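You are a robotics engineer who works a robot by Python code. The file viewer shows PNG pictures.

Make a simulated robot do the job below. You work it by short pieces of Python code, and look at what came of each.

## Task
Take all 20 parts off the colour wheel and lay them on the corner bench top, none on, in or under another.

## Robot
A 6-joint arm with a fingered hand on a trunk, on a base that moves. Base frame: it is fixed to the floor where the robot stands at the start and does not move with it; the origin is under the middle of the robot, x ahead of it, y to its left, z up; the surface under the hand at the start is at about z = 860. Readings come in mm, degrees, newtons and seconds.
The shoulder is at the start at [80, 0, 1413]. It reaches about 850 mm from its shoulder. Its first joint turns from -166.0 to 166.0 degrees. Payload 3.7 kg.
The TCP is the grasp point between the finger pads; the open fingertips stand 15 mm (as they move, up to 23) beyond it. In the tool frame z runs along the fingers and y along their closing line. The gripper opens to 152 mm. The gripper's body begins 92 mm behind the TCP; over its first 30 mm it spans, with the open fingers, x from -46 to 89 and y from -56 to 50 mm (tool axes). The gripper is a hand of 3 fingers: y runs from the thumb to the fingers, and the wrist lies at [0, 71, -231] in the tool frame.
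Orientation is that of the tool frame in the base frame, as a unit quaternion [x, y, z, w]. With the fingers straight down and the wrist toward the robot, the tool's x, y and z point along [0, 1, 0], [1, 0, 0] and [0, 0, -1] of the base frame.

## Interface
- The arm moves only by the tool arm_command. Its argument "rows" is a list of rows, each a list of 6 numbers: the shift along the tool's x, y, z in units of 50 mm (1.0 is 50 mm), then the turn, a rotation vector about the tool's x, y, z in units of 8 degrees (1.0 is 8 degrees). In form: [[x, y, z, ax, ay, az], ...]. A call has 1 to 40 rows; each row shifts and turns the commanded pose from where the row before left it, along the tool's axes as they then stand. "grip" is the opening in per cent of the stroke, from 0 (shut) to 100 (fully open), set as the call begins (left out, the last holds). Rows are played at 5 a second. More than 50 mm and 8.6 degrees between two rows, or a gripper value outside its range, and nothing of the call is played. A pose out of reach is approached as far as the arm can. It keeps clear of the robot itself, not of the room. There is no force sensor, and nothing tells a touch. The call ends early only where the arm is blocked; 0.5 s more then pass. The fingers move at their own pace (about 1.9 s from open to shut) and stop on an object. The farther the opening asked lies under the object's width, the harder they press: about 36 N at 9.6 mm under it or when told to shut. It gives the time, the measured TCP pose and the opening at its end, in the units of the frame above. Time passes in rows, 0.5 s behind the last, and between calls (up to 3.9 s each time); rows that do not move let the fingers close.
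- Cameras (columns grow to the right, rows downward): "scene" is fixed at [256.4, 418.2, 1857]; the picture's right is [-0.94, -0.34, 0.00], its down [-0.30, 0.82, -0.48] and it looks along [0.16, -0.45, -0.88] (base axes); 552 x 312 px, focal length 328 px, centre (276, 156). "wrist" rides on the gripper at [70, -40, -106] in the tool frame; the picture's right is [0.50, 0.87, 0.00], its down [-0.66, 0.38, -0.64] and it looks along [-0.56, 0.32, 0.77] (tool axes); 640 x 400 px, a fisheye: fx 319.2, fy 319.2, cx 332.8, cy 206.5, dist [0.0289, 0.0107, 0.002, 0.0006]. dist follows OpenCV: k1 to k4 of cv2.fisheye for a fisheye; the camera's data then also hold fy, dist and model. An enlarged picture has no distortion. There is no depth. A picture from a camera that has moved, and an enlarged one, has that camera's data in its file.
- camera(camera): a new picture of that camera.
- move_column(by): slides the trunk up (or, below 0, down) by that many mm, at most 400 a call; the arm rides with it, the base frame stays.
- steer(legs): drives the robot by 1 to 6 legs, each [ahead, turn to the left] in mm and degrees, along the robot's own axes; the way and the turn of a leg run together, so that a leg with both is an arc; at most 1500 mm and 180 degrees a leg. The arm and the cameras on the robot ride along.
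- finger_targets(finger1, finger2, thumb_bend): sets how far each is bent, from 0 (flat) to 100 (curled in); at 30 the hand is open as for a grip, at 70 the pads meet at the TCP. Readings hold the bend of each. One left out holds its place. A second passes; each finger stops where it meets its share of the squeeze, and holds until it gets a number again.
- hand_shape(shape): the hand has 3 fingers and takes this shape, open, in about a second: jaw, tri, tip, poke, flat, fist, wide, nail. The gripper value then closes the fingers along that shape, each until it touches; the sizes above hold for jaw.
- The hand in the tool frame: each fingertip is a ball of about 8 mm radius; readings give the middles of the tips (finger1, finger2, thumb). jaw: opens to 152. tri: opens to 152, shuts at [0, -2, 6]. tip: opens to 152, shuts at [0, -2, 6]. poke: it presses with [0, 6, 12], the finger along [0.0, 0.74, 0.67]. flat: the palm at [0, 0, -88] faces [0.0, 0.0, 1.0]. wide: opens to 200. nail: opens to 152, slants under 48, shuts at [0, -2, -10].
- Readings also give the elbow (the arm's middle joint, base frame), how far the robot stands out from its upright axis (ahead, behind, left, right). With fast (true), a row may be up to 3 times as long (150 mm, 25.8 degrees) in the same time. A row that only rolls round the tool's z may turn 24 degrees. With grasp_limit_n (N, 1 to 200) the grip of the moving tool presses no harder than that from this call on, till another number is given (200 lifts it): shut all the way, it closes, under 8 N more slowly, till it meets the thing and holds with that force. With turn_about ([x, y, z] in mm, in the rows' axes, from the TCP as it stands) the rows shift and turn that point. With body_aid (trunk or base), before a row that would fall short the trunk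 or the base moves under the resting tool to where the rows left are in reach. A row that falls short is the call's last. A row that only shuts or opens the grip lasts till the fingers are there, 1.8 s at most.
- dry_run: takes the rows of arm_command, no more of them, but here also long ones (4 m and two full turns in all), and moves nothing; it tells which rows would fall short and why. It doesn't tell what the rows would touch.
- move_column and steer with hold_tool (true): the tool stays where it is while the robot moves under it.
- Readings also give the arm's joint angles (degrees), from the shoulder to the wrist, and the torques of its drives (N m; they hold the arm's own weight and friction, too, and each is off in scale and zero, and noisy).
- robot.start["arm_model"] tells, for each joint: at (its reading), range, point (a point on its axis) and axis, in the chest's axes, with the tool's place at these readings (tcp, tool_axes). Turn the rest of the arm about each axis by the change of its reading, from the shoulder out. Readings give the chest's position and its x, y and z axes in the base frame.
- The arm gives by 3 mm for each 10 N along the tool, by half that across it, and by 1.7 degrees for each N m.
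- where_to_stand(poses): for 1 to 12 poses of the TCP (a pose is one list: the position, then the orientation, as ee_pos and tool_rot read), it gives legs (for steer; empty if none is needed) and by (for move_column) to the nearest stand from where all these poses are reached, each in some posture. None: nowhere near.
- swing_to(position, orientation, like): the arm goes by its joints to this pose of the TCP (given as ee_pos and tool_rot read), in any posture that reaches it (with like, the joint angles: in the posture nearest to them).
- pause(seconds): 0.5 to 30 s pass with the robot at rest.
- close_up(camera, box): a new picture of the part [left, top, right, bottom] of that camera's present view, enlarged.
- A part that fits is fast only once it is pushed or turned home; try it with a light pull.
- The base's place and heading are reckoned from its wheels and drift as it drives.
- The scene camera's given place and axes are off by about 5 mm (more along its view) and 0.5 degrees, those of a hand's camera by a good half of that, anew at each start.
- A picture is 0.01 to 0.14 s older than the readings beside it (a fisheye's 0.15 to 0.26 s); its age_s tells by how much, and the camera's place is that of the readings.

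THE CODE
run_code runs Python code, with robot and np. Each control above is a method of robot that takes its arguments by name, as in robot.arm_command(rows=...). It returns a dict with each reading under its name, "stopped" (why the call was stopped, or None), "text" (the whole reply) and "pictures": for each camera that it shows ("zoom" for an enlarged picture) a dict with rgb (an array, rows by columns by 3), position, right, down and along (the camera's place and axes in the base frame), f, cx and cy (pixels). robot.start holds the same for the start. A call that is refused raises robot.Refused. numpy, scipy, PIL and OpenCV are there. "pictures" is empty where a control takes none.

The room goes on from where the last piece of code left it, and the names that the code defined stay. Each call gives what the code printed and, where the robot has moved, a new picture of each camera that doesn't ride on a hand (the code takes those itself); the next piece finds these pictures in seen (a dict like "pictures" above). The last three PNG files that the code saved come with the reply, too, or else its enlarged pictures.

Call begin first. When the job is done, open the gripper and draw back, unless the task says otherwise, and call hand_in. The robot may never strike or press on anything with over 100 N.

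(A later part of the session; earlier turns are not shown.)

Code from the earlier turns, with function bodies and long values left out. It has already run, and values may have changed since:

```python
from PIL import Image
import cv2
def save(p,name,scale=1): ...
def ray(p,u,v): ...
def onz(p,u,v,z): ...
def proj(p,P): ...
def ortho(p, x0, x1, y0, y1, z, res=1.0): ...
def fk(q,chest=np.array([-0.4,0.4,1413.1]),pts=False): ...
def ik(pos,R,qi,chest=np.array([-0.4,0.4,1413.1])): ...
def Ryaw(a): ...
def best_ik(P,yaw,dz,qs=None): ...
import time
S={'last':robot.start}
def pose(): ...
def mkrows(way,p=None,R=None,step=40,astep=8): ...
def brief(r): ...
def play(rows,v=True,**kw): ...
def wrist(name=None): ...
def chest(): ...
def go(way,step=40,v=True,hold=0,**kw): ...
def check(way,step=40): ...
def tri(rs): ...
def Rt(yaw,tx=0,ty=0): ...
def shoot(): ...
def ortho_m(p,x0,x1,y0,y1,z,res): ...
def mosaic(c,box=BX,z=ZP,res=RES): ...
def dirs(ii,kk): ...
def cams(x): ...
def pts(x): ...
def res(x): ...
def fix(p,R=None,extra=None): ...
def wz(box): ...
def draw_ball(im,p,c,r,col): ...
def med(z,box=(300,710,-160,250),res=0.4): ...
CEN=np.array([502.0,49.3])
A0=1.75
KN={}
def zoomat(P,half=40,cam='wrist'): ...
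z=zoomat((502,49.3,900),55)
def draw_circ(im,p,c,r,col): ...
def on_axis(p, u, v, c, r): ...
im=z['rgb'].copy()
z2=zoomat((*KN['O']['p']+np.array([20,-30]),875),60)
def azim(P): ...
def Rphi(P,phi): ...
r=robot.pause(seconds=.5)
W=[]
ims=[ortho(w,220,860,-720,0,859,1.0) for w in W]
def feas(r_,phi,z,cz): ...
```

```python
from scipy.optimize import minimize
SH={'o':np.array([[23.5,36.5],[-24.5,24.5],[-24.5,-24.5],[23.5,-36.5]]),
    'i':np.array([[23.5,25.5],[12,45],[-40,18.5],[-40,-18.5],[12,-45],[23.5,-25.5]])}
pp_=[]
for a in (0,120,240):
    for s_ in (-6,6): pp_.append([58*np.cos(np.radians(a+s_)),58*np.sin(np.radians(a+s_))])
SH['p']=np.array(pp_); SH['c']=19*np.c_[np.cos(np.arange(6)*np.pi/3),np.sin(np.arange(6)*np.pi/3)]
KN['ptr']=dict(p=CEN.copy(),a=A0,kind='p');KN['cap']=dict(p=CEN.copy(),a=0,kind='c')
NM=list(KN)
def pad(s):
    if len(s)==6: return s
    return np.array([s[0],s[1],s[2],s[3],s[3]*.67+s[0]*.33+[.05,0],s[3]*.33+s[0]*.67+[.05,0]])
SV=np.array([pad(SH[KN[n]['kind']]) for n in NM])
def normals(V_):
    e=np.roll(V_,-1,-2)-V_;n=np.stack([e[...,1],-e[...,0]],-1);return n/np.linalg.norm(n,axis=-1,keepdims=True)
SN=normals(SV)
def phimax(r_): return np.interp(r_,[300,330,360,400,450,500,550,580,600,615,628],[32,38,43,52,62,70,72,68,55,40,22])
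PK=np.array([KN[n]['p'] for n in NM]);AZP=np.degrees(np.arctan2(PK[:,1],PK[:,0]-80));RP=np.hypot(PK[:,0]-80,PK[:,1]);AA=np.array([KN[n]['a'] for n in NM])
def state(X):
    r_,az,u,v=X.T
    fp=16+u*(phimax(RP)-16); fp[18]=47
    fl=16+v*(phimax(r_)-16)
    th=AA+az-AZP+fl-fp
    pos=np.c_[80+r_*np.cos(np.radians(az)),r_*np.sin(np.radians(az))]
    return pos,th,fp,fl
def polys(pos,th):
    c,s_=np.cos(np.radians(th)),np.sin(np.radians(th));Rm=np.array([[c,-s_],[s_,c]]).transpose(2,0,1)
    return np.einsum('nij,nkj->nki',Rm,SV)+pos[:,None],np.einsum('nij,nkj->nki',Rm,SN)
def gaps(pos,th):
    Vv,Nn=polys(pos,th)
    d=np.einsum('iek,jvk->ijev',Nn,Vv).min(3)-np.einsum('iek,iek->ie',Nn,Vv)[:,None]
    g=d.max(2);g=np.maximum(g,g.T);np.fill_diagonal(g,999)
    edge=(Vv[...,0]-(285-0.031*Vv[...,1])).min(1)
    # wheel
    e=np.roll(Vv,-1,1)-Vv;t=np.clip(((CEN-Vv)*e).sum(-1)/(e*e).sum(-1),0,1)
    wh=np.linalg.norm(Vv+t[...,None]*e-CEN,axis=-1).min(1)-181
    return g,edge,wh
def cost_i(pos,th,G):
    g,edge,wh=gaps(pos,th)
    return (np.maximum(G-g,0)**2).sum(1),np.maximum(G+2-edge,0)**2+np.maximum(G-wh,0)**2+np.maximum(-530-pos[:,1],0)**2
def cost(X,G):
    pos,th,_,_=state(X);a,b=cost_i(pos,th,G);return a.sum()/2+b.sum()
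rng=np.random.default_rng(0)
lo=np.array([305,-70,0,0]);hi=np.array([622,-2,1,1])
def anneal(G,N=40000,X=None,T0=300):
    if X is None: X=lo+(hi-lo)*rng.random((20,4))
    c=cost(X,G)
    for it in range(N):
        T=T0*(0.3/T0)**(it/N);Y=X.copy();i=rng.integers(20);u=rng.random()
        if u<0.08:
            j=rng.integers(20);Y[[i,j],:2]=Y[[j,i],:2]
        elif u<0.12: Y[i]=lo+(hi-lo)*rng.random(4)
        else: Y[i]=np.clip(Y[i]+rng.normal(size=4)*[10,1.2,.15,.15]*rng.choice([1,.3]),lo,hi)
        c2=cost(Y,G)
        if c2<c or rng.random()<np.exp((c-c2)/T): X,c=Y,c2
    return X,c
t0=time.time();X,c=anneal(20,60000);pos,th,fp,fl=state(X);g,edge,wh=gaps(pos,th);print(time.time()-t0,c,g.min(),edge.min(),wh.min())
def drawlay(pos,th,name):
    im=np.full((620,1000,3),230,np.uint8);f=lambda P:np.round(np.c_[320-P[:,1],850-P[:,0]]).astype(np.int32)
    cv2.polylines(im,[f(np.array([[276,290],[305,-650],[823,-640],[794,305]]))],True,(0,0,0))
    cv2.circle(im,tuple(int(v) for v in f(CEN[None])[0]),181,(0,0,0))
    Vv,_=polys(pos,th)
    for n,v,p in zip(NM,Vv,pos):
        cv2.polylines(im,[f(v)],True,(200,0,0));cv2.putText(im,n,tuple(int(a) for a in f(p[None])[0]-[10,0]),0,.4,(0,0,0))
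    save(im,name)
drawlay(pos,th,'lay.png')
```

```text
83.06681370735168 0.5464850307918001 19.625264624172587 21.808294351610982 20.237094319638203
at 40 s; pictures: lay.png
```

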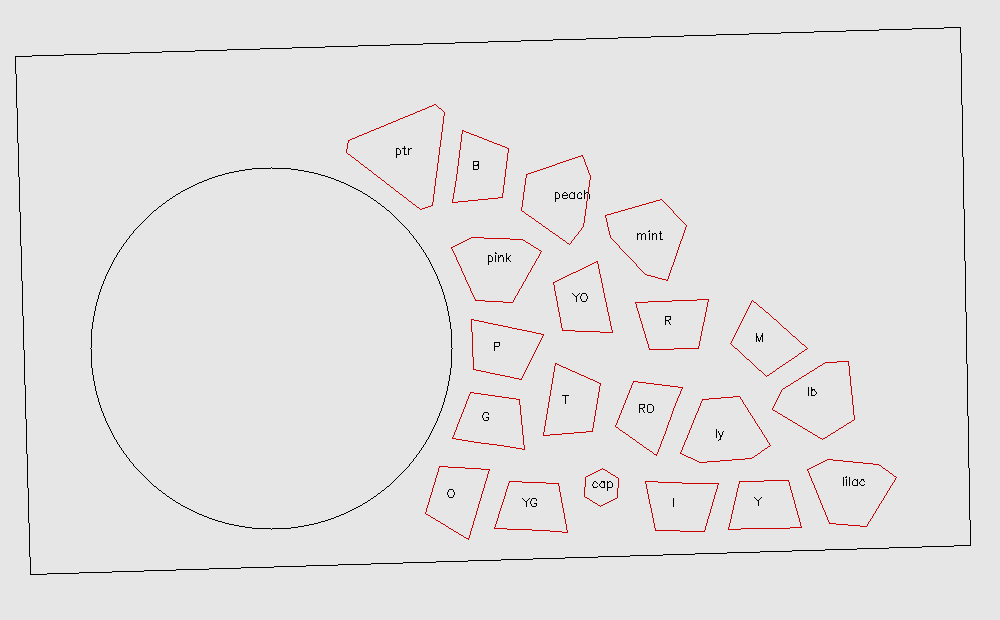

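```python
LAY=dict(X=X.copy())
P=(500,-250,1000);go([(P,Rphi(P,25))])
ims=[]
for sh in ['tri','nail']:
    r=robot.hand_shape(shape=sh);S['last']=r;print(sh,r['opening'],r['fingertips'])
    for g_ in [40,30,20,8]:
        r=play([[0.]*6],v=False,grip=g_);print(g_,r['opening'],r['fingertips'],r['bend'])
        if g_ in(20,):
            ims.append(wrist()['rgb']); ims.append(cv2.resize(zoomat(pose()[0]+[0,0,30],26,'scene')['rgb'],(708,400)))
save(np.vstack([np.hstack(ims[:2]),np.hstack(ims[2:])]),'shapes.png')
```

```text
t 41.4 pos [498.9, -248.9, 998.9] yaw 173.8 z-axis [   -1.    -1. -1000.] open 151.9 q [34.6, 35.2, 0.0, 103.5, 18.1, -101.8, 161.2]  
tri 151.9 [[73.1, 41.8, 6.4], [-73.1, 41.3, 5.9], [0.3, -83.6, 6.2]]
40 58.9 [[31.6, 18.7, 6.0], [-32.1, 19.5, 5.9], [-0.5, -39.3, 5.8]] [55.0, 55.0, 54.0]
30 44.6 [[23.6, 13.0, 4.4], [-22.0, 12.8, 4.0], [0.1, -28.6, 5.2]] [61.0, 61.0, 58.0]
20 31.0 [[19.2, 11.2, 5.1], [-19.6, 11.4, 4.7], [-0.9, -22.9, 6.5]] [63.0, 63.0, 62.0]
8 12.0 [[10.2, 6.5, 5.0], [-10.4, 6.3, 5.4], [0.2, -12.0, 4.0]] [69.0, 69.0, 67.0]
nail 142.7 [[72.3, 41.2, 7.2], [-71.8, 41.3, 6.8], [-0.5, -84.2, 6.4]]
40 59.5 [[31.4, 18.6, -1.6], [-31.8, 18.0, -2.3], [0.6, -38.8, 0.4]] [57.0, 57.0, 48.0]
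30 46.2 [[25.4, 14.4, -10.0], [-25.2, 14.7, -11.6], [-0.4, -31.6, -8.9]] [64.0, 64.0, 49.0]
20 28.2 [[19.0, 10.7, -10.6], [-19.2, 11.2, -9.7], [0.4, -22.9, -10.1]] [69.0, 69.0, 54.0]
8 12.2 [[12.1, 6.2, -10.0], [-12.2, 7.5, -9.7], [-0.2, -15.2, -10.3]] [73.0, 73.0, 59.0]
at 55 s; pictures: scene, shapes.png
```

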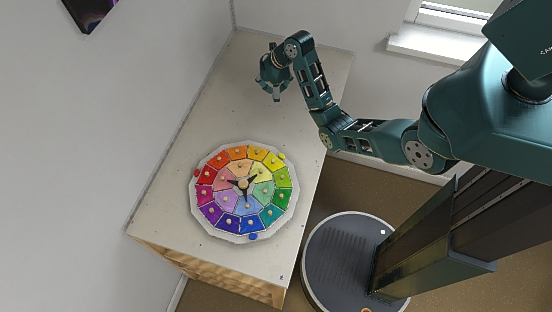

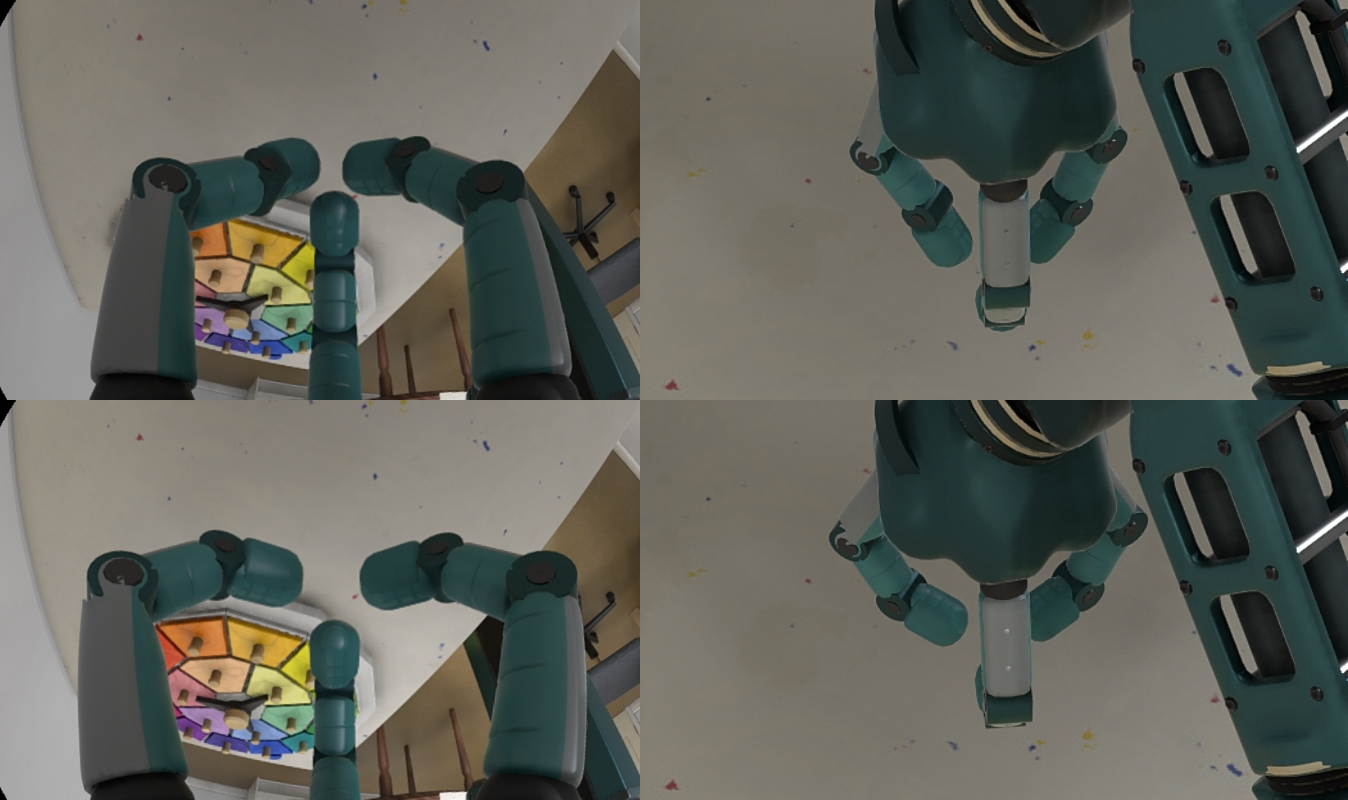

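```python
r=robot.hand_shape(shape='tri');S['last']=r
Rc=Ryaw(-126)
way=[((502,49.3,960),Rc)];print(check(way))
go(way,grip=36,hold=2)
def settle(P,n=2,tol=0.6,v=True):
    # trim the command so that the measured position comes to P
    for _ in range(n):
        e=np.array(P)-pose()[0]
        if np.linalg.norm(e)<tol: break
        e=np.clip(e,-3,3)
        go([(S['cmd'][0]+e,None)],v=v,hold=1)
go([((502,49.3,930),Rc,15)],hold=2)
print(S['last']['fingertips'])
z=zoomat((502,49.3,908),70);im=z['rgb'].copy()
for r_,h in [(18,898.5),(16,912.5),(12.5,915.5)]: draw_circ(im,z,(*CEN,h),r_,(0,255,0))
P,R=pose()
for t_ in np.array(S['last']['fingertips'])@R.T+P: draw_ball(im,z,t_,8,(255,255,0))
save(im,'z.png',1.4)
```

```text
every row is in reach
t 58.7 pos [501.8, 50.0, 959.5] yaw -126.0 z-axis [    1.    -3. -1000.] open 53.4 q [0.9, 25.1, 0.0, 112.0, 33.4, -108.0, 144.2]  
t 59.5 pos [503.4, 51.5, 929.9] yaw -126.1 z-axis [    4.    -1. -1000.] open 55.0 q [0.9, 22.2, 0.0, 109.3, 32.5, -103.2, 141.0]  
[[30.9, 17.7, 6.2], [-29.7, 18.1, 6.0], [-0.1, -35.8, 6.0]]
at 60 s; pictures: scene, z.png
```

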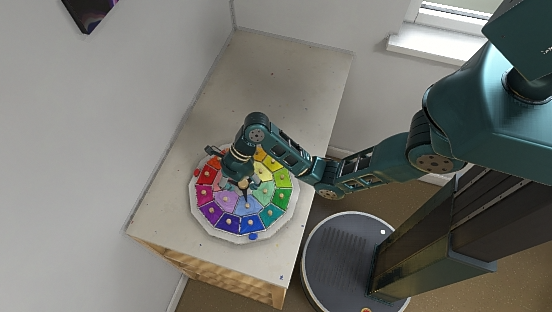

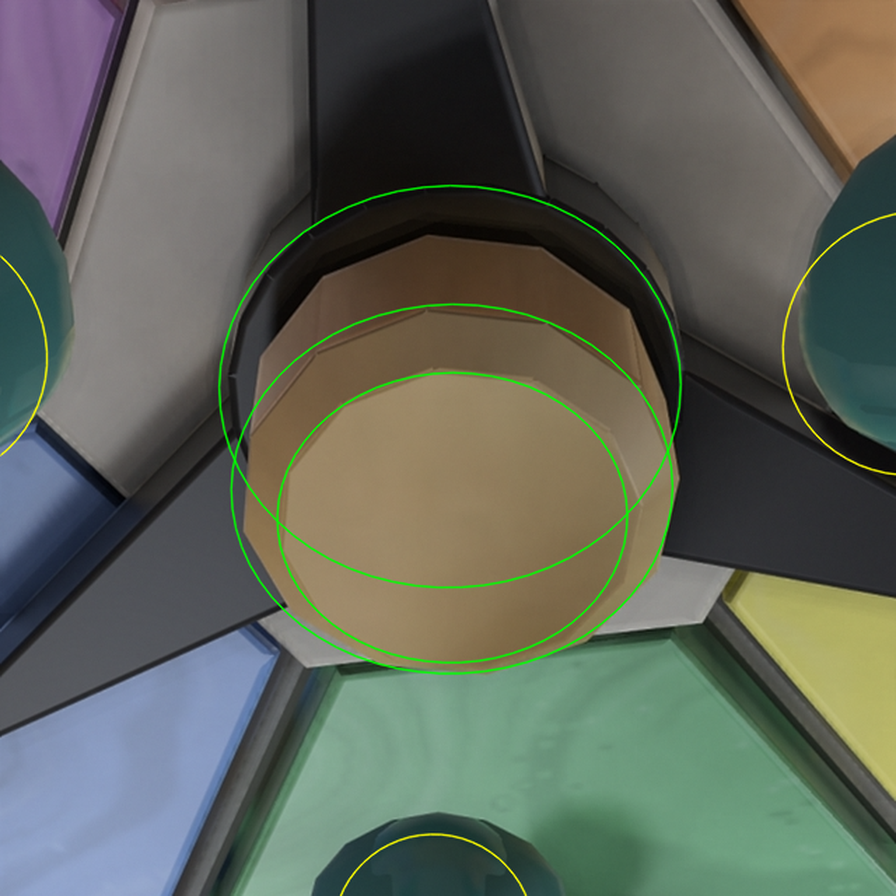

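```python
OFF=np.array([-0.7,-1.6,0.])
go([(np.array([502,49.3,914])+OFF,Rc,6)],hold=2)
r=play([[0.]*6]*3,grip=0,grasp_limit_n=10);print(r['fingertips'],r['joint torques'])
a=zoomat((502,49.3,908),70)['rgb']
go([(S['cmd'][0]+[0,0,4],None,2)],hold=2);print(S['last']['fingertips'],S['last']['joint torques'])
b=zoomat((502,49.3,912),70)['rgb']
save(np.hstack([a,b]),'z.png')
```

```text
t 60.6 pos [501.3, 50.3, 914.5] yaw -126.2 z-axis [    1.    -3. -1000.] open 55.0 q [1.1, 20.5, 0.0, 108.1, 32.3, -100.9, 139.3]  
t 62.7 pos [499.7, 50.0, 913.2] yaw -126.2 z-axis [    1.    -3. -1000.] open 24.8 q [1.1, 20.5, 0.0, 108.2, 32.4, -100.9, 139.3]  
[[17.9, 10.8, 6.7], [-18.8, 11.2, 5.9], [0.2, -20.2, 6.5]] [1.5, 11.89, 1.35, 4.24, -0.07, 0.38, -0.18]
t 64.0 pos [499.8, 49.8, 916.2] yaw -126.1 z-axis [   -2.     1. -1000.] open 24.8 q [1.1, 20.7, 0.0, 108.2, 32.4, -101.3, 139.5]  
[[17.9, 10.8, 6.7], [-18.8, 11.2, 5.9], [0.4, -20.3, 5.6]] [1.95, 14.78, 1.2, 5.99, 0.0, 0.9, -0.28]
at 64 s; pictures: scene, z.png
```

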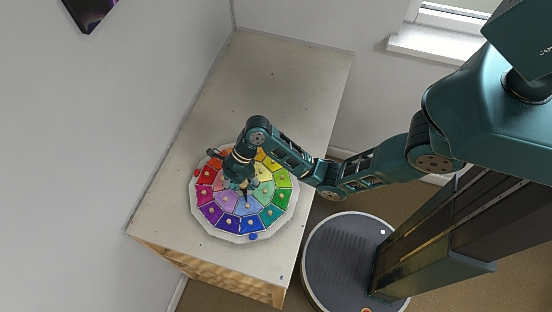

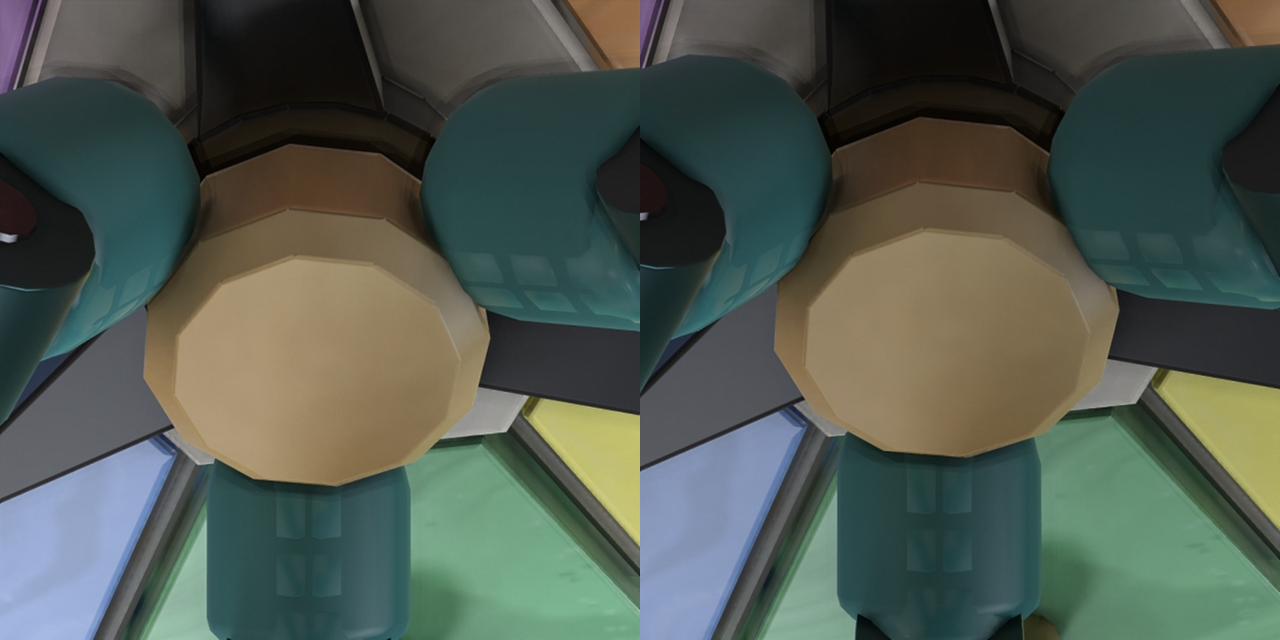

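```python
ims=[]
for i in range(3):
    r=go([(S['cmd'][0]+[0,0,3],None,1.5)],hold=1);print(r['fingertips'],r['joint torques'])
    ims.append(fix(robot.close_up(camera='wrist',box=[240,60,420,240])['pictures']['zoom'])['rgb'])
    if r['joint torques'][1]>19: break
save(np.hstack(ims),'z.png',0.8)
save(zoomat((502,49.3,910),26,'scene'),'s.png',1.5)
```

```text
t 65.1 pos [501.8, 49.2, 915.8] yaw -126.1 z-axis [   -3.    -1. -1000.] open 24.5 q [1.2, 20.8, 0.0, 108.4, 32.5, -101.6, 139.7]  
[[17.9, 10.8, 6.7], [-18.8, 11.2, 5.9], [0.4, -20.3, 5.6]] [1.57, 17.82, 1.1, 7.22, 0.56, 1.49, -0.29]
t 66.2 pos [502.7, 48.9, 920.1] yaw -126.1 z-axis [    0.    -0. -1000.] open 23.7 q [1.2, 21.1, 0.0, 108.6, 32.6, -101.8, 139.8]  
[[17.7, 10.8, 7.6], [-18.8, 11.2, 5.9], [0.4, -20.3, 5.6]] [0.54, 17.61, 0.93, 8.12, 0.92, 1.33, -0.15]
t 68.1 pos [502.4, 50.1, 928.3] yaw -126.1 z-axis [    1.     2. -1000.] open 23.7 q [1.1, 21.8, 0.0, 109.6, 32.7, -103.3, 140.8]  
[[17.7, 10.8, 7.6], [-18.8, 11.0, 7.2], [0.4, -20.3, 5.6]] [0.61, 18.32, 1.13, 7.44, 0.85, 1.42, -0.15]
at 69 s; pictures: scene, z.png, s.png
```

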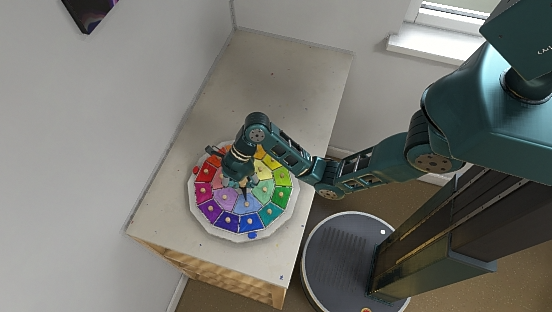

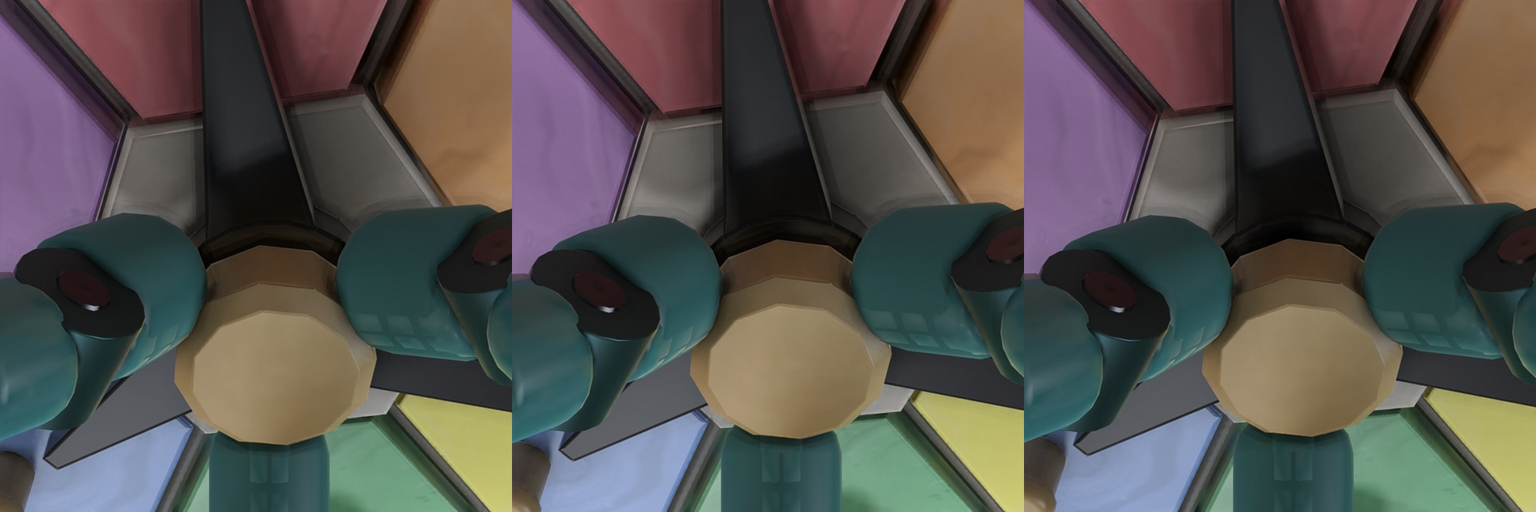

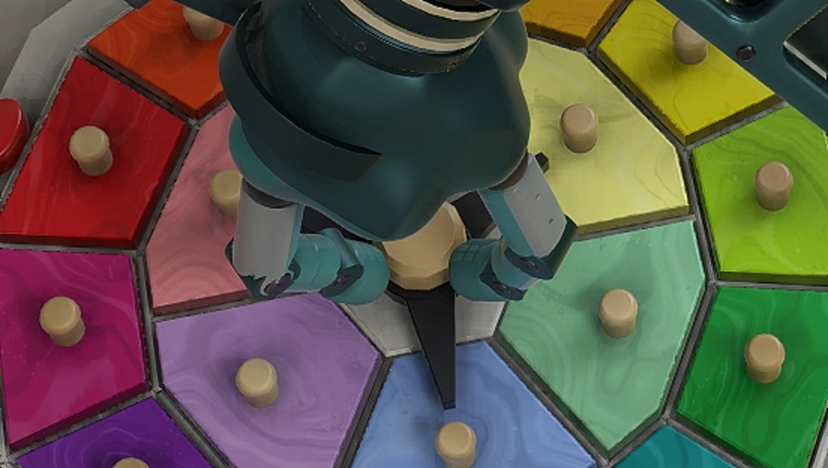

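```python
r=go([(np.array([502,49.3,914])+OFF,Rc,1.0)],hold=3);print(r['fingertips'],r['joint torques'])
save(fix(robot.close_up(camera='wrist',box=[240,60,420,240])['pictures']['zoom']),'z.png')
```

```text
t 72.6 pos [501.1, 47.5, 926.8] yaw -126.1 z-axis [   13.     0. -1000.] open 22.0 q [1.2, 21.5, 0.0, 109.4, 32.6, -102.4, 140.1]  
[[14.9, 8.5, 4.7], [-16.4, 8.8, 4.9], [-0.5, -14.4, 4.5]] [-0.15, 7.01, 0.97, 0.41, 0.12, -0.12, 0.05]
at 73 s; pictures: scene, z.png
```

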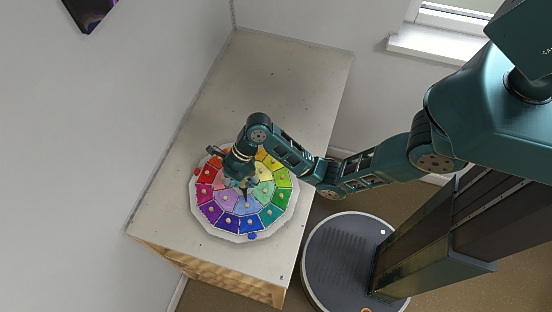

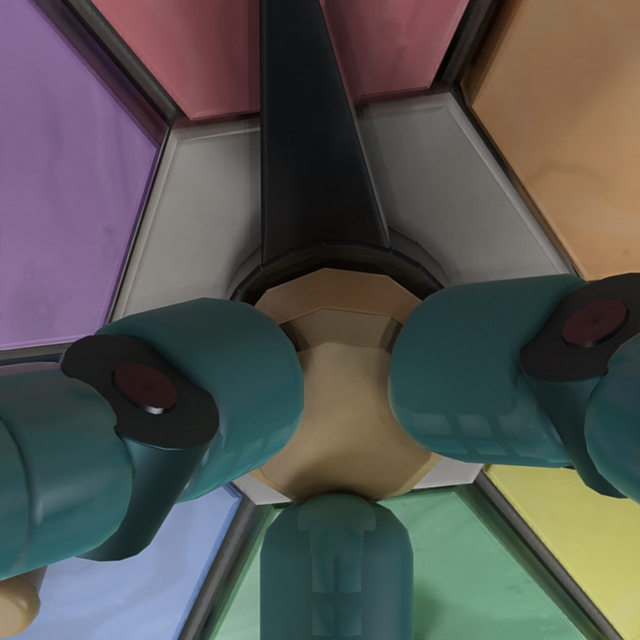

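```python
print(S['last']['text'])
r=go([(S['cmd'][0]+[0,0,25],None,5)],hold=2);print(r['fingertips'],r['joint torques'],S['cmd'][0])
r=go([(S['cmd'][0]+[0,0,25],None,15)],hold=2,grip=60);print(r['fingertips'],r['joint torques'],S['cmd'][0])
c=shoot();cf=dict(zs=[fix(z) for z in c['zs']])
im,m=mosaic(cf,(300,710,-160,250),888.5,0.4)
ref=np.array(Image.open('m888.png'))
save(np.where(m[...,None],(im*0.5+ref*0.5),ref*0.5).astype(np.uint8),'cmp.png')
```

```text
time_s: 72.6
ee_pos: [501.1, 47.5, 926.8]
tool_rot: [0.951, -0.31, 0.006, -0.002]
opening: 22.0
shape: tri
bend: [66.0, 65.0, 65.0]
fingertips: [[14.9, 8.5, 4.7], [-16.4, 8.8, 4.9], [-0.5, -14.4, 4.5]]
joint angles: [1.2, 21.5, 0.0, 109.4, 32.6, -102.4, 140.1]
joint torques: [-0.15, 7.01, 0.97, 0.41, 0.12, -0.12, 0.05]
elbow: [240.1, -1.0, 1014.3]
joints allow a turn about the tool's z of: [30.0, -30.0]
trunk travel left (down, up): [-674.0, 166.0]
robot x, y, heading: [-2.2, 1.2, -0.0]
stands out: [610.0, 268.0, 304.0, 304.0]
chest position: [-2.5, -1.4, 1315.6]
chest axes: [[1.0, 0.0, 0.0013], [0.0, 1.0, 0.0005], [-0.0013, -0.0005, 1.0]]
t 75.2 pos [501.4, 49.2, 939.9] yaw -126.0 z-axis [    0.    -0. -1000.] open 0.1 q [1.2, 23.0, 0.0, 110.6, 33.0, -105.1, 142.0]  
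[[6.5, 4.0, 5.9], [-6.0, 4.6, 6.0], [-0.4, -6.1, 6.5]] [0.56, 12.39, 1.28, 4.0, 0.21, 0.55, -0.14] [501.3  47.7 939. ]
t 76.2 pos [501.5, 48.6, 963.8] yaw -126.3 z-axis [    1.    -3. -1000.] open 90.7 q [1.2, 25.5, 0.0, 112.7, 33.8, -108.9, 144.6]  
[[45.6, 27.1, 6.0], [-47.1, 26.7, 6.4], [0.1, -54.3, 6.1]] [0.92, 12.95, 1.26, 3.07, 0.22, 0.57, -0.11] [501.3  47.7 964. ]
at 76 s; pictures: scene, cmp.png
```

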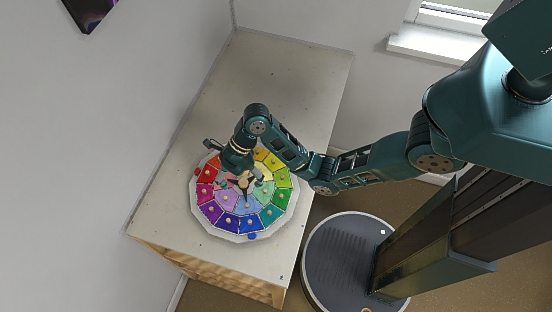

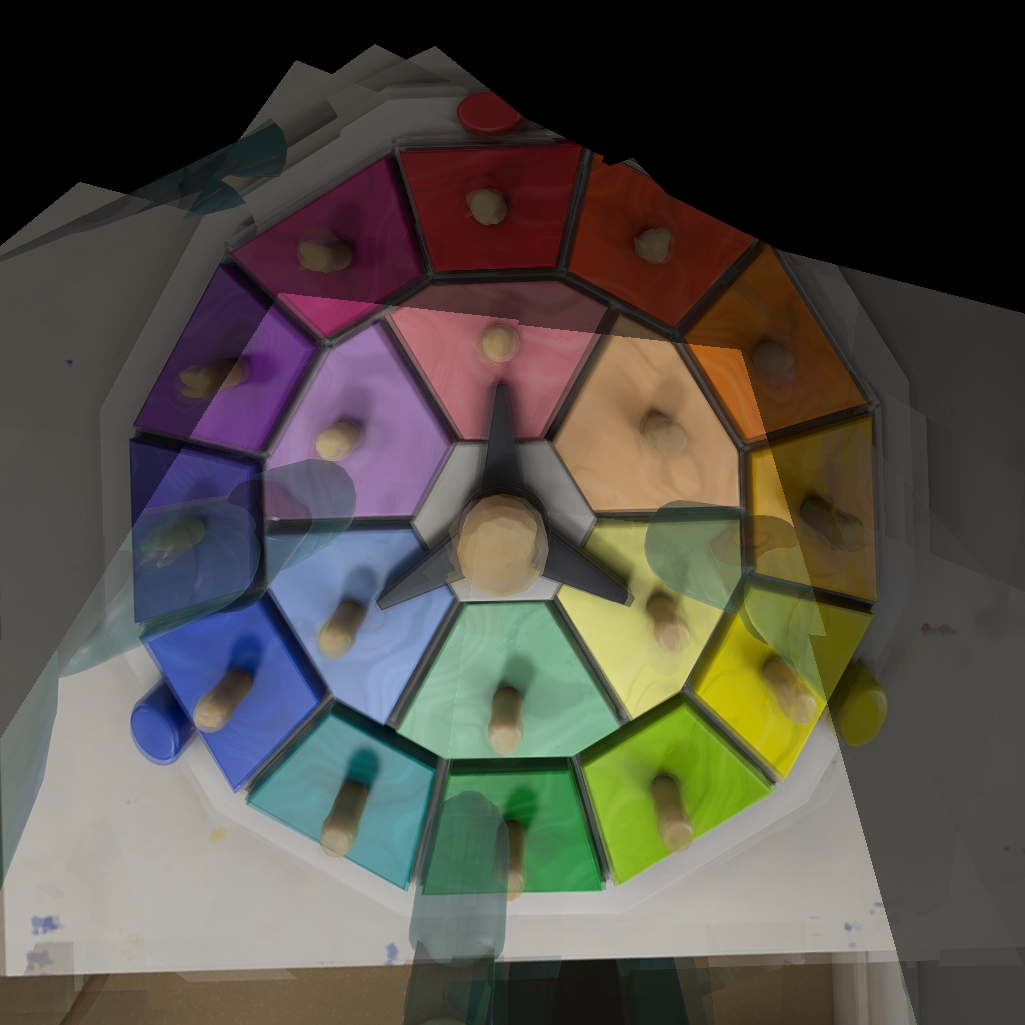

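```python
for cz in [1316,1380,1413,1440,1460]:
    q=np.array([0,20,0,100,10,-80,168.]);out=[]
    for phi in range(10,355,10):
        P=np.array([502,49.3,914.]);q2,e=ik(P,Rphi(P,phi),q,np.array([-0.4,0.4,cz]))
        if e>0.2: break
        q=q2;out.append((phi,int(q[3]),int(q[5]),int(q[6])))
    print(cz,out)
```

```text
1316 [(10, 113, -91, 170), (20, 112, -92, 161), (30, 111, -95, 153), (40, 109, -98, 144), (50, 106, -101, 136), (60, 104, -106, 129), (70, 101, -110, 121)]
1380 [(10, 105, -78, 169), (20, 104, -80, 158), (30, 102, -83, 148), (40, 101, -86, 138), (50, 98, -91, 129), (60, 95, -96, 121), (70, 92, -101, 113), (80, 89, -106, 104), (90, 86, -111, 96)]
1413 [(10, 99, -71, 168), (20, 99, -73, 156), (30, 97, -76, 145), (40, 95, -81, 135), (50, 93, -85, 126), (60, 90, -90, 117), (70, 87, -96, 108), (80, 84, -101, 100), (90, 80, -106, 92), (100, 76, -111, 83)]
1440 [(10, 95, -66, 167), (20, 94, -68, 155), (30, 92, -71, 143), (40, 90, -76, 132), (50, 88, -81, 123), (60, 85, -86, 113), (70, 82, -91, 105), (80, 78, -97, 96), (90, 75, -102, 88), (100, 71, -107, 79), (110, 67, -112, 70)]
1460 [(10, 91, -61, 166), (20, 90, -64, 153), (30, 88, -67, 141), (40, 86, -72, 130), (50, 84, -77, 120), (60, 81, -83, 111), (70, 78, -88, 102), (80, 74, -94, 93), (90, 70, -99, 85), (100, 66, -104, 76), (110, 62, -108, 67), (120, 58, -112, 58)]
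at 76 s; pictures: none, as the robot has not moved
```

```python
r=robot.move_column(by=130,hold_tool=True);S['last']=r;brief(r);print(r['chest position'])
r=robot.pause(seconds=.5);S['last']=r;brief(r)
PC=np.array([501.6,48.8])
go([((*PC,935),Rphi(PC,13))],grip=36,hold=2)
print(pose()[0]-S['cmd'][0])
```

```text
t 78.6 pos [501.9, 49.7, 962.6] yaw -126.1 z-axis [    4.    -1. -1000.] open 91.5 q [1.1, 15.6, 0.0, 97.8, 31.7, -88.0, 131.1]  
[0.1, 0.4, 1441.2]
t 79.1 pos [502.1, 49.8, 962.0] yaw -126.1 z-axis [    4.    -1. -1000.] open 91.5 q [1.1, 15.6, 0.0, 97.9, 31.7, -88.1, 131.2]  
t 80.8 pos [501.6, 50.0, 935.9] yaw -160.5 z-axis [    2.    -1. -1000.] open 55.4 q [-4.3, 10.6, 0.0, 98.7, 10.2, -70.4, 164.6]  
[0.  1.2 0.9]
at 81 s; pictures: scene
```

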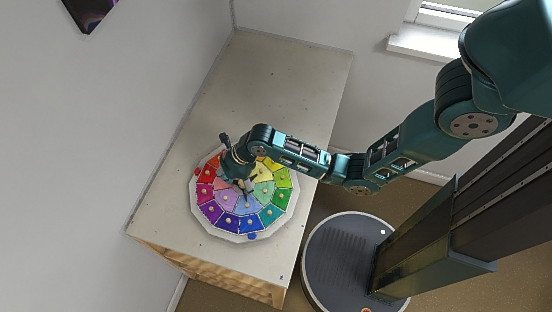

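```python
OFF=np.array([0,-1.2,0.])
def capview(z=912.5,half=45):
    zz=fix(robot.close_up(camera='wrist',box=[230,50,440,260])['pictures']['zoom'])
    return ortho(zz,PC[0]-half,PC[0]+half,PC[1]-half,PC[1]+half,z,0.2)
go([(np.array([*PC,914.5])+OFF,None,6)],hold=2)
ims=[capview()]
r=play([[0.]*6]*3,grip=0,grasp_limit_n=10);print(r['fingertips'],r['joint torques'])
ims.append(capview())
for phi in (25,37):
    r=play(mkrows([(S['cmd'][0],Rphi(PC,phi))],*S['cmd'],astep=4)+[[0.]*6]);S['cmd']=(S['cmd'][0],Rphi(PC,phi));print(r['fingertips'],r['joint torques'])
    ims.append(capview())
save(np.vstack([np.hstack(ims[:2]),np.hstack(ims[2:])]),'z.png')
```

```text
t 82.1 pos [502.1, 49.5, 914.4] yaw -160.4 z-axis [    2.    -1. -1000.] open 55.4 q [-4.2, 10.0, 0.0, 95.0, 10.7, -66.3, 163.6]  
t 84.2 pos [501.8, 49.5, 914.0] yaw -160.5 z-axis [    2.    -1. -1000.] open 26.9 q [-4.2, 10.0, 0.0, 94.9, 10.6, -66.2, 163.7]  
[[20.0, 11.6, 5.4], [-19.0, 11.2, 6.0], [0.0, -17.6, 4.7]] [0.85, 10.94, 1.26, 5.38, -0.12, 0.82, -0.14]
t 85.3 pos [502.3, 48.3, 914.3] yaw -148.7 z-axis [    0.    -0. -1000.] open 26.9 q [-1.9, 11.1, 0.0, 93.4, 19.7, -69.5, 149.5]  
[[19.0, 10.8, 6.0], [-20.4, 10.8, 5.5], [0.0, -17.6, 4.7]] [0.05, 11.08, 1.11, 4.34, 0.71, 0.57, -0.06]
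t 86.6 pos [502.8, 48.5, 914.6] yaw -137.0 z-axis [   -1.     3. -1000.] open 26.7 q [0.0, 12.6, 0.0, 91.5, 27.2, -74.3, 136.5]  
[[17.7, 9.2, 4.9], [-19.6, 12.2, 6.0], [0.0, -17.6, 4.7]] [0.78, 10.56, 1.16, 5.01, 0.18, -0.1, -0.2]
at 87 s; pictures: scene, z.png
```

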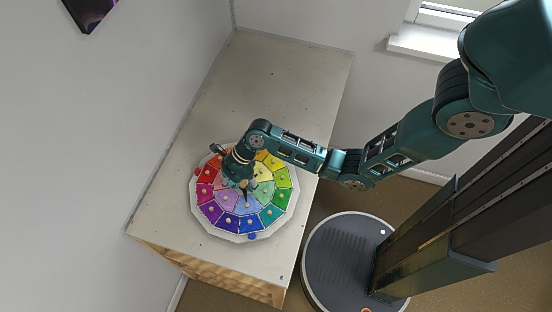

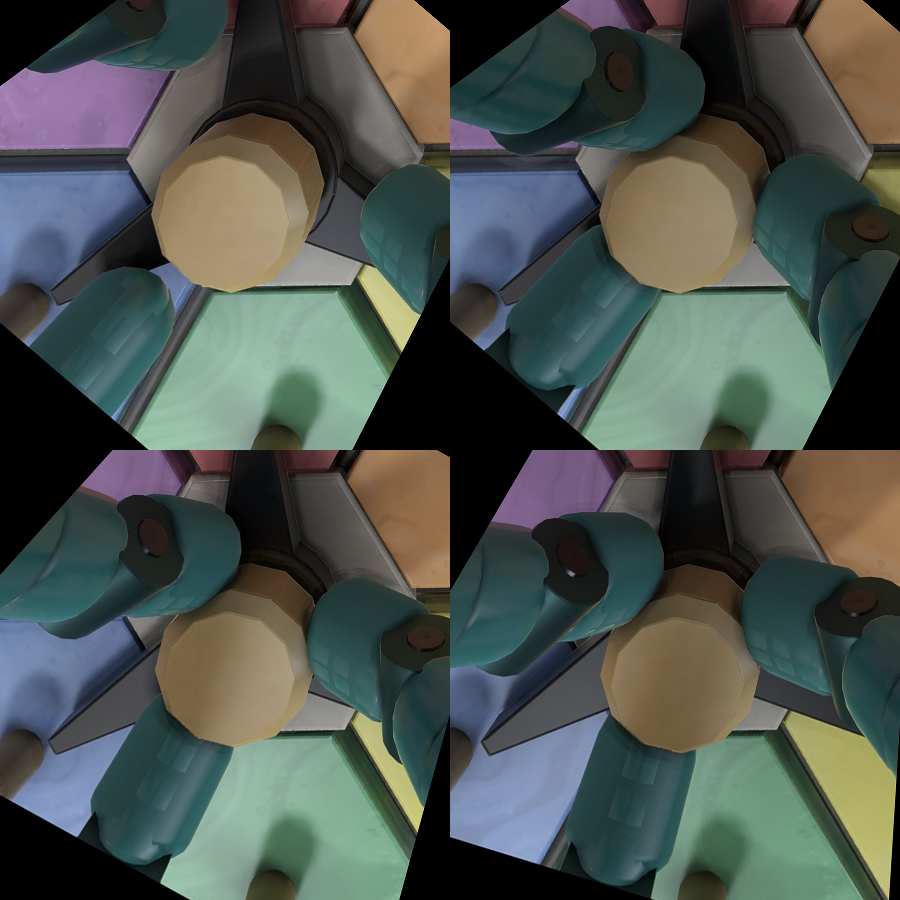

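```python
def hv(box=[240,60,420,240]): return fix(robot.close_up(camera='wrist',box=box)['pictures']['zoom'])
def twist(phi,dz=0,astep=4,v=False):
    P=S['cmd'][0]+[0,0,dz]
    r=play(mkrows([(P,Rphi(PC,phi))],*S['cmd'],astep=astep)+[[0.]*6],v=v);S['cmd']=(P,Rphi(PC,phi))
    print(phi,r['ee_pos'],'yaw err %.1f'%((np.degrees(np.arctan2(pose()[1][1,1],pose()[1][0,1]))-(phi-180+azim(PC))+180)%360-180),r['opening'],r['joint torques']);return r
ims=[hv()['rgb']]
for phi in (52,67,82,97,108):
    r=twist(phi);ims.append(hv()['rgb'])
    if abs(r['joint torques'][6]+0.12)>0.3: break
while len(ims)<6: ims.append(ims[-1]*0)
save(np.vstack([np.hstack(ims[:3]),np.hstack(ims[3:])]),'z.png',0.75)
```

```text
52 [502.9, 49.2, 913.8] yaw err -0.4 26.7 [1.29, 10.26, 0.86, 3.52, 0.05, -0.23, -0.16]
67 [502.1, 50.2, 915.2] yaw err -0.2 26.4 [1.96, 11.11, 0.91, 3.94, -0.23, -0.2, -0.15]
82 [501.1, 50.4, 913.6] yaw err -0.3 26.6 [2.25, 13.34, 0.94, 3.92, -0.33, 0.15, -0.25]
97 [501.0, 49.9, 914.8] yaw err 0.1 26.9 [2.37, 14.74, 1.12, 4.16, -0.34, 0.23, -0.22]
108 [500.6, 52.0, 914.8] yaw err -0.0 26.5 [2.42, 14.48, 1.09, 4.27, -0.54, 0.22, -0.19]
at 94 s; pictures: scene, z.png
```

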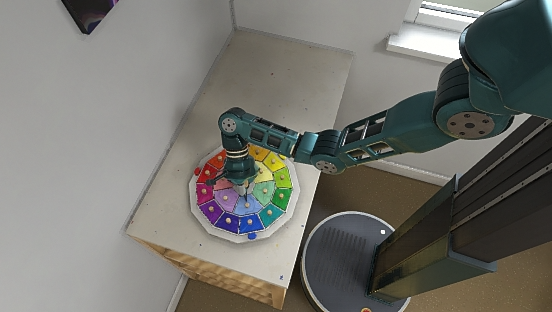

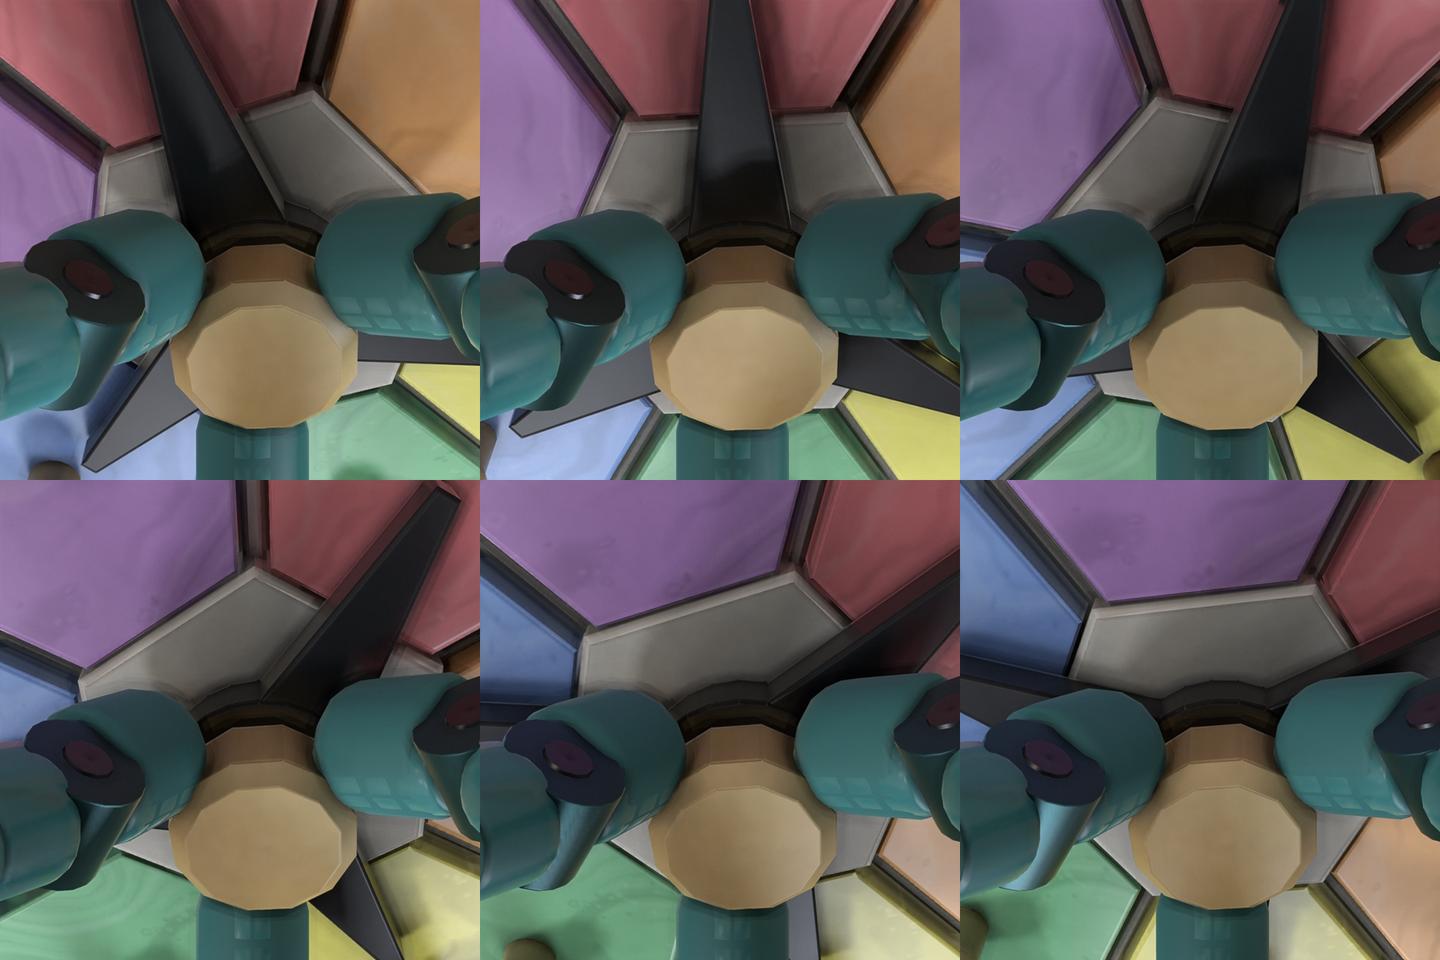

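```python
a=hv()['rgb']
r=go([(S['cmd'][0]+[0,0,4],None,1.5)],hold=2);print(r['fingertips'],r['joint torques'])
b=hv()['rgb']
save(np.hstack([a,b]),'z.png')
```

```text
t 95.4 pos [500.2, 51.2, 916.4] yaw -65.3 z-axis [   -2.     2. -1000.] open 26.2 q [1.9, 26.9, 0.0, 69.3, 38.4, -111.7, 73.1]  
[[17.9, 10.6, 5.2], [-19.6, 11.0, 6.6], [-0.4, -18.0, 6.0]] [2.34, 16.8, 1.36, 6.13, 0.02, -0.06, -0.07]
at 95 s; pictures: scene, z.png
```

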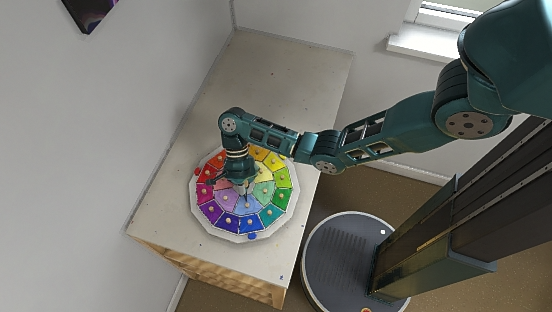

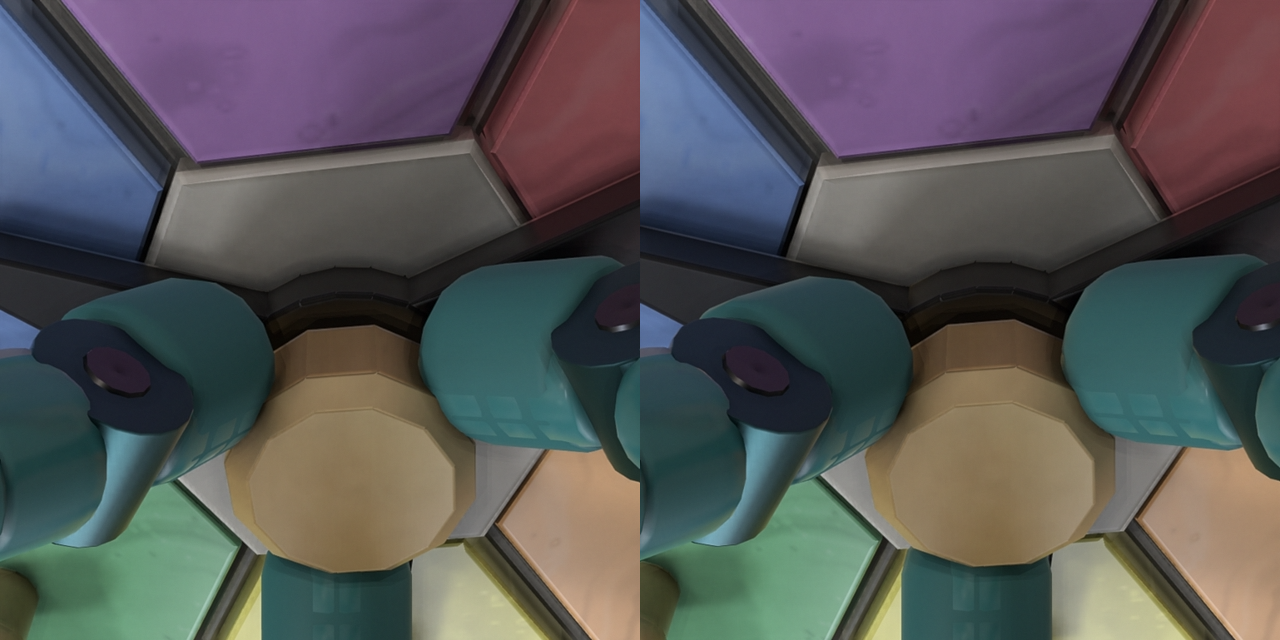

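```python
go([(S['cmd'][0]-[0,0,4],None,2)],hold=1,v=False)
ZG=914.5
def rewind():
    play([[0.]*6],grip=32,v=False)
    play([[0.]*6],v=False)
    P=np.array([*PC,ZG])+OFF
    play(mkrows([(P,Rphi(PC,13))],*S['cmd'],astep=8)+[[0.]*6]*2,v=False);S['cmd']=(P,Rphi(PC,13))
    return hv()
def stroke(dz=0):
    r=play([[0.]*6]*2,grip=0,grasp_limit_n=10,v=False);print('grip',r['opening'],r['fingertips'])
    return twist(108,dz,astep=6)
G=[rewind()]
for i in range(2):
    stroke(0.5);G.append(rewind())
save(np.hstack([g_['rgb'] for g_ in G]),'z.png',0.85)
```

```text
grip 25.0 [[19.3, 11.3, 6.2], [-19.3, 11.2, 5.5], [-0.3, -17.9, 5.8]]
108 [499.7, 50.0, 914.6] yaw err -0.0 26.2 [1.96, 16.09, 1.04, 4.8, -0.13, 0.82, -0.46]
grip 26.6 [[20.6, 12.6, 6.0], [-19.4, 11.4, 5.8], [0.3, -17.9, 5.3]]
108 [499.6, 49.7, 914.9] yaw err 0.2 26.6 [1.91, 16.56, 1.12, 5.05, -0.05, 0.99, -0.51]
at 122 s; pictures: scene, z.png
```

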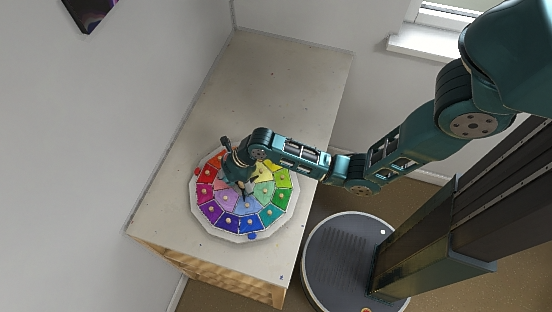

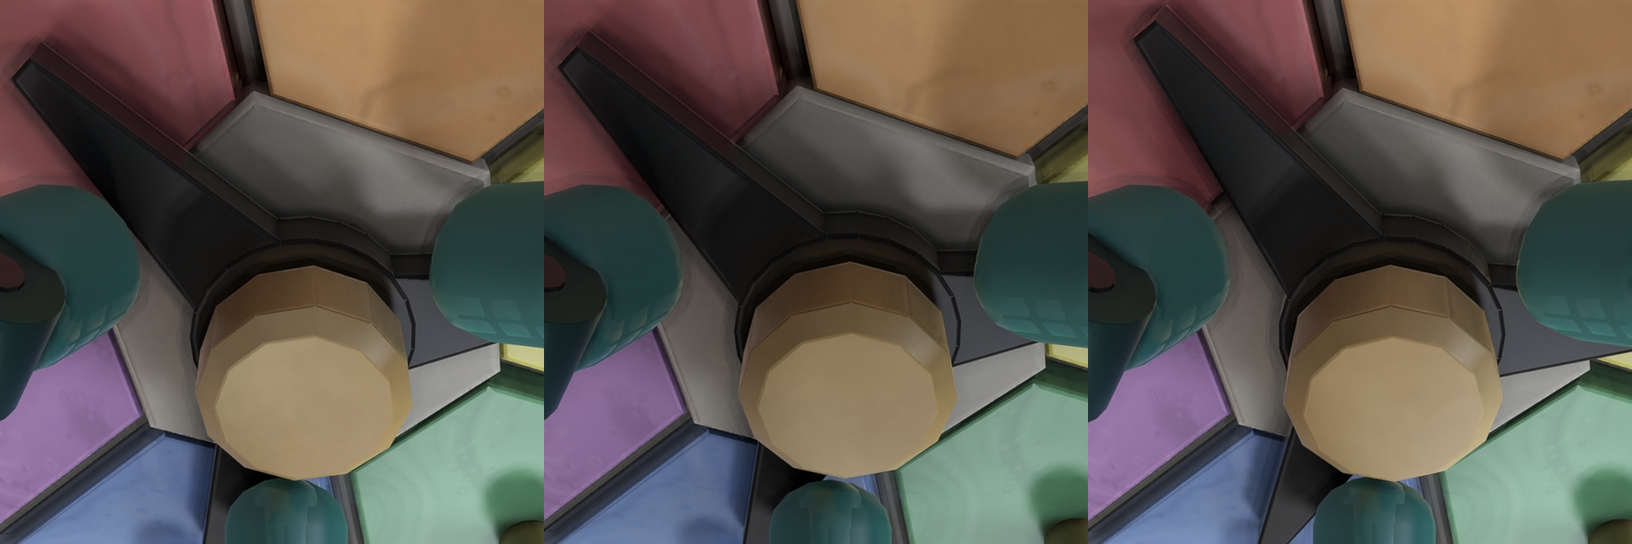

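```python
r=play([[0.]*6]*2,grip=0,grasp_limit_n=10,v=False);print(r['joint torques'])
ims=[hv([270,130,390,250])['rgb']]
for phi in (23,33,43,53,63):
    r=twist(phi);ims.append(hv([270,130,390,250])['rgb'])
save(np.vstack([np.hstack(ims[:3]),np.hstack(ims[3:])]),'z.png',0.7)
```

```text
[0.3, 9.17, 0.85, 4.15, 0.46, 0.29, 0.11]
23 [503.2, 48.7, 913.8] yaw err -0.3 28.0 [0.23, 9.28, 1.01, 4.07, 0.62, -0.18, 0.18]
33 [503.4, 48.4, 914.7] yaw err -0.0 28.1 [1.01, 9.69, 1.32, 3.88, 0.21, -0.07, 0.03]
43 [503.5, 48.8, 914.6] yaw err -0.5 28.2 [1.03, 10.73, 0.94, 4.37, 0.15, 0.0, -0.07]
53 [502.5, 49.4, 915.0] yaw err -0.1 28.3 [1.52, 10.32, 1.06, 3.55, 0.04, -0.2, 0.06]
63 [502.1, 49.7, 914.8] yaw err 0.0 28.9 [1.63, 11.23, 1.06, 3.63, -0.4, -0.34, 0.01]
at 130 s; pictures: scene, z.png
```

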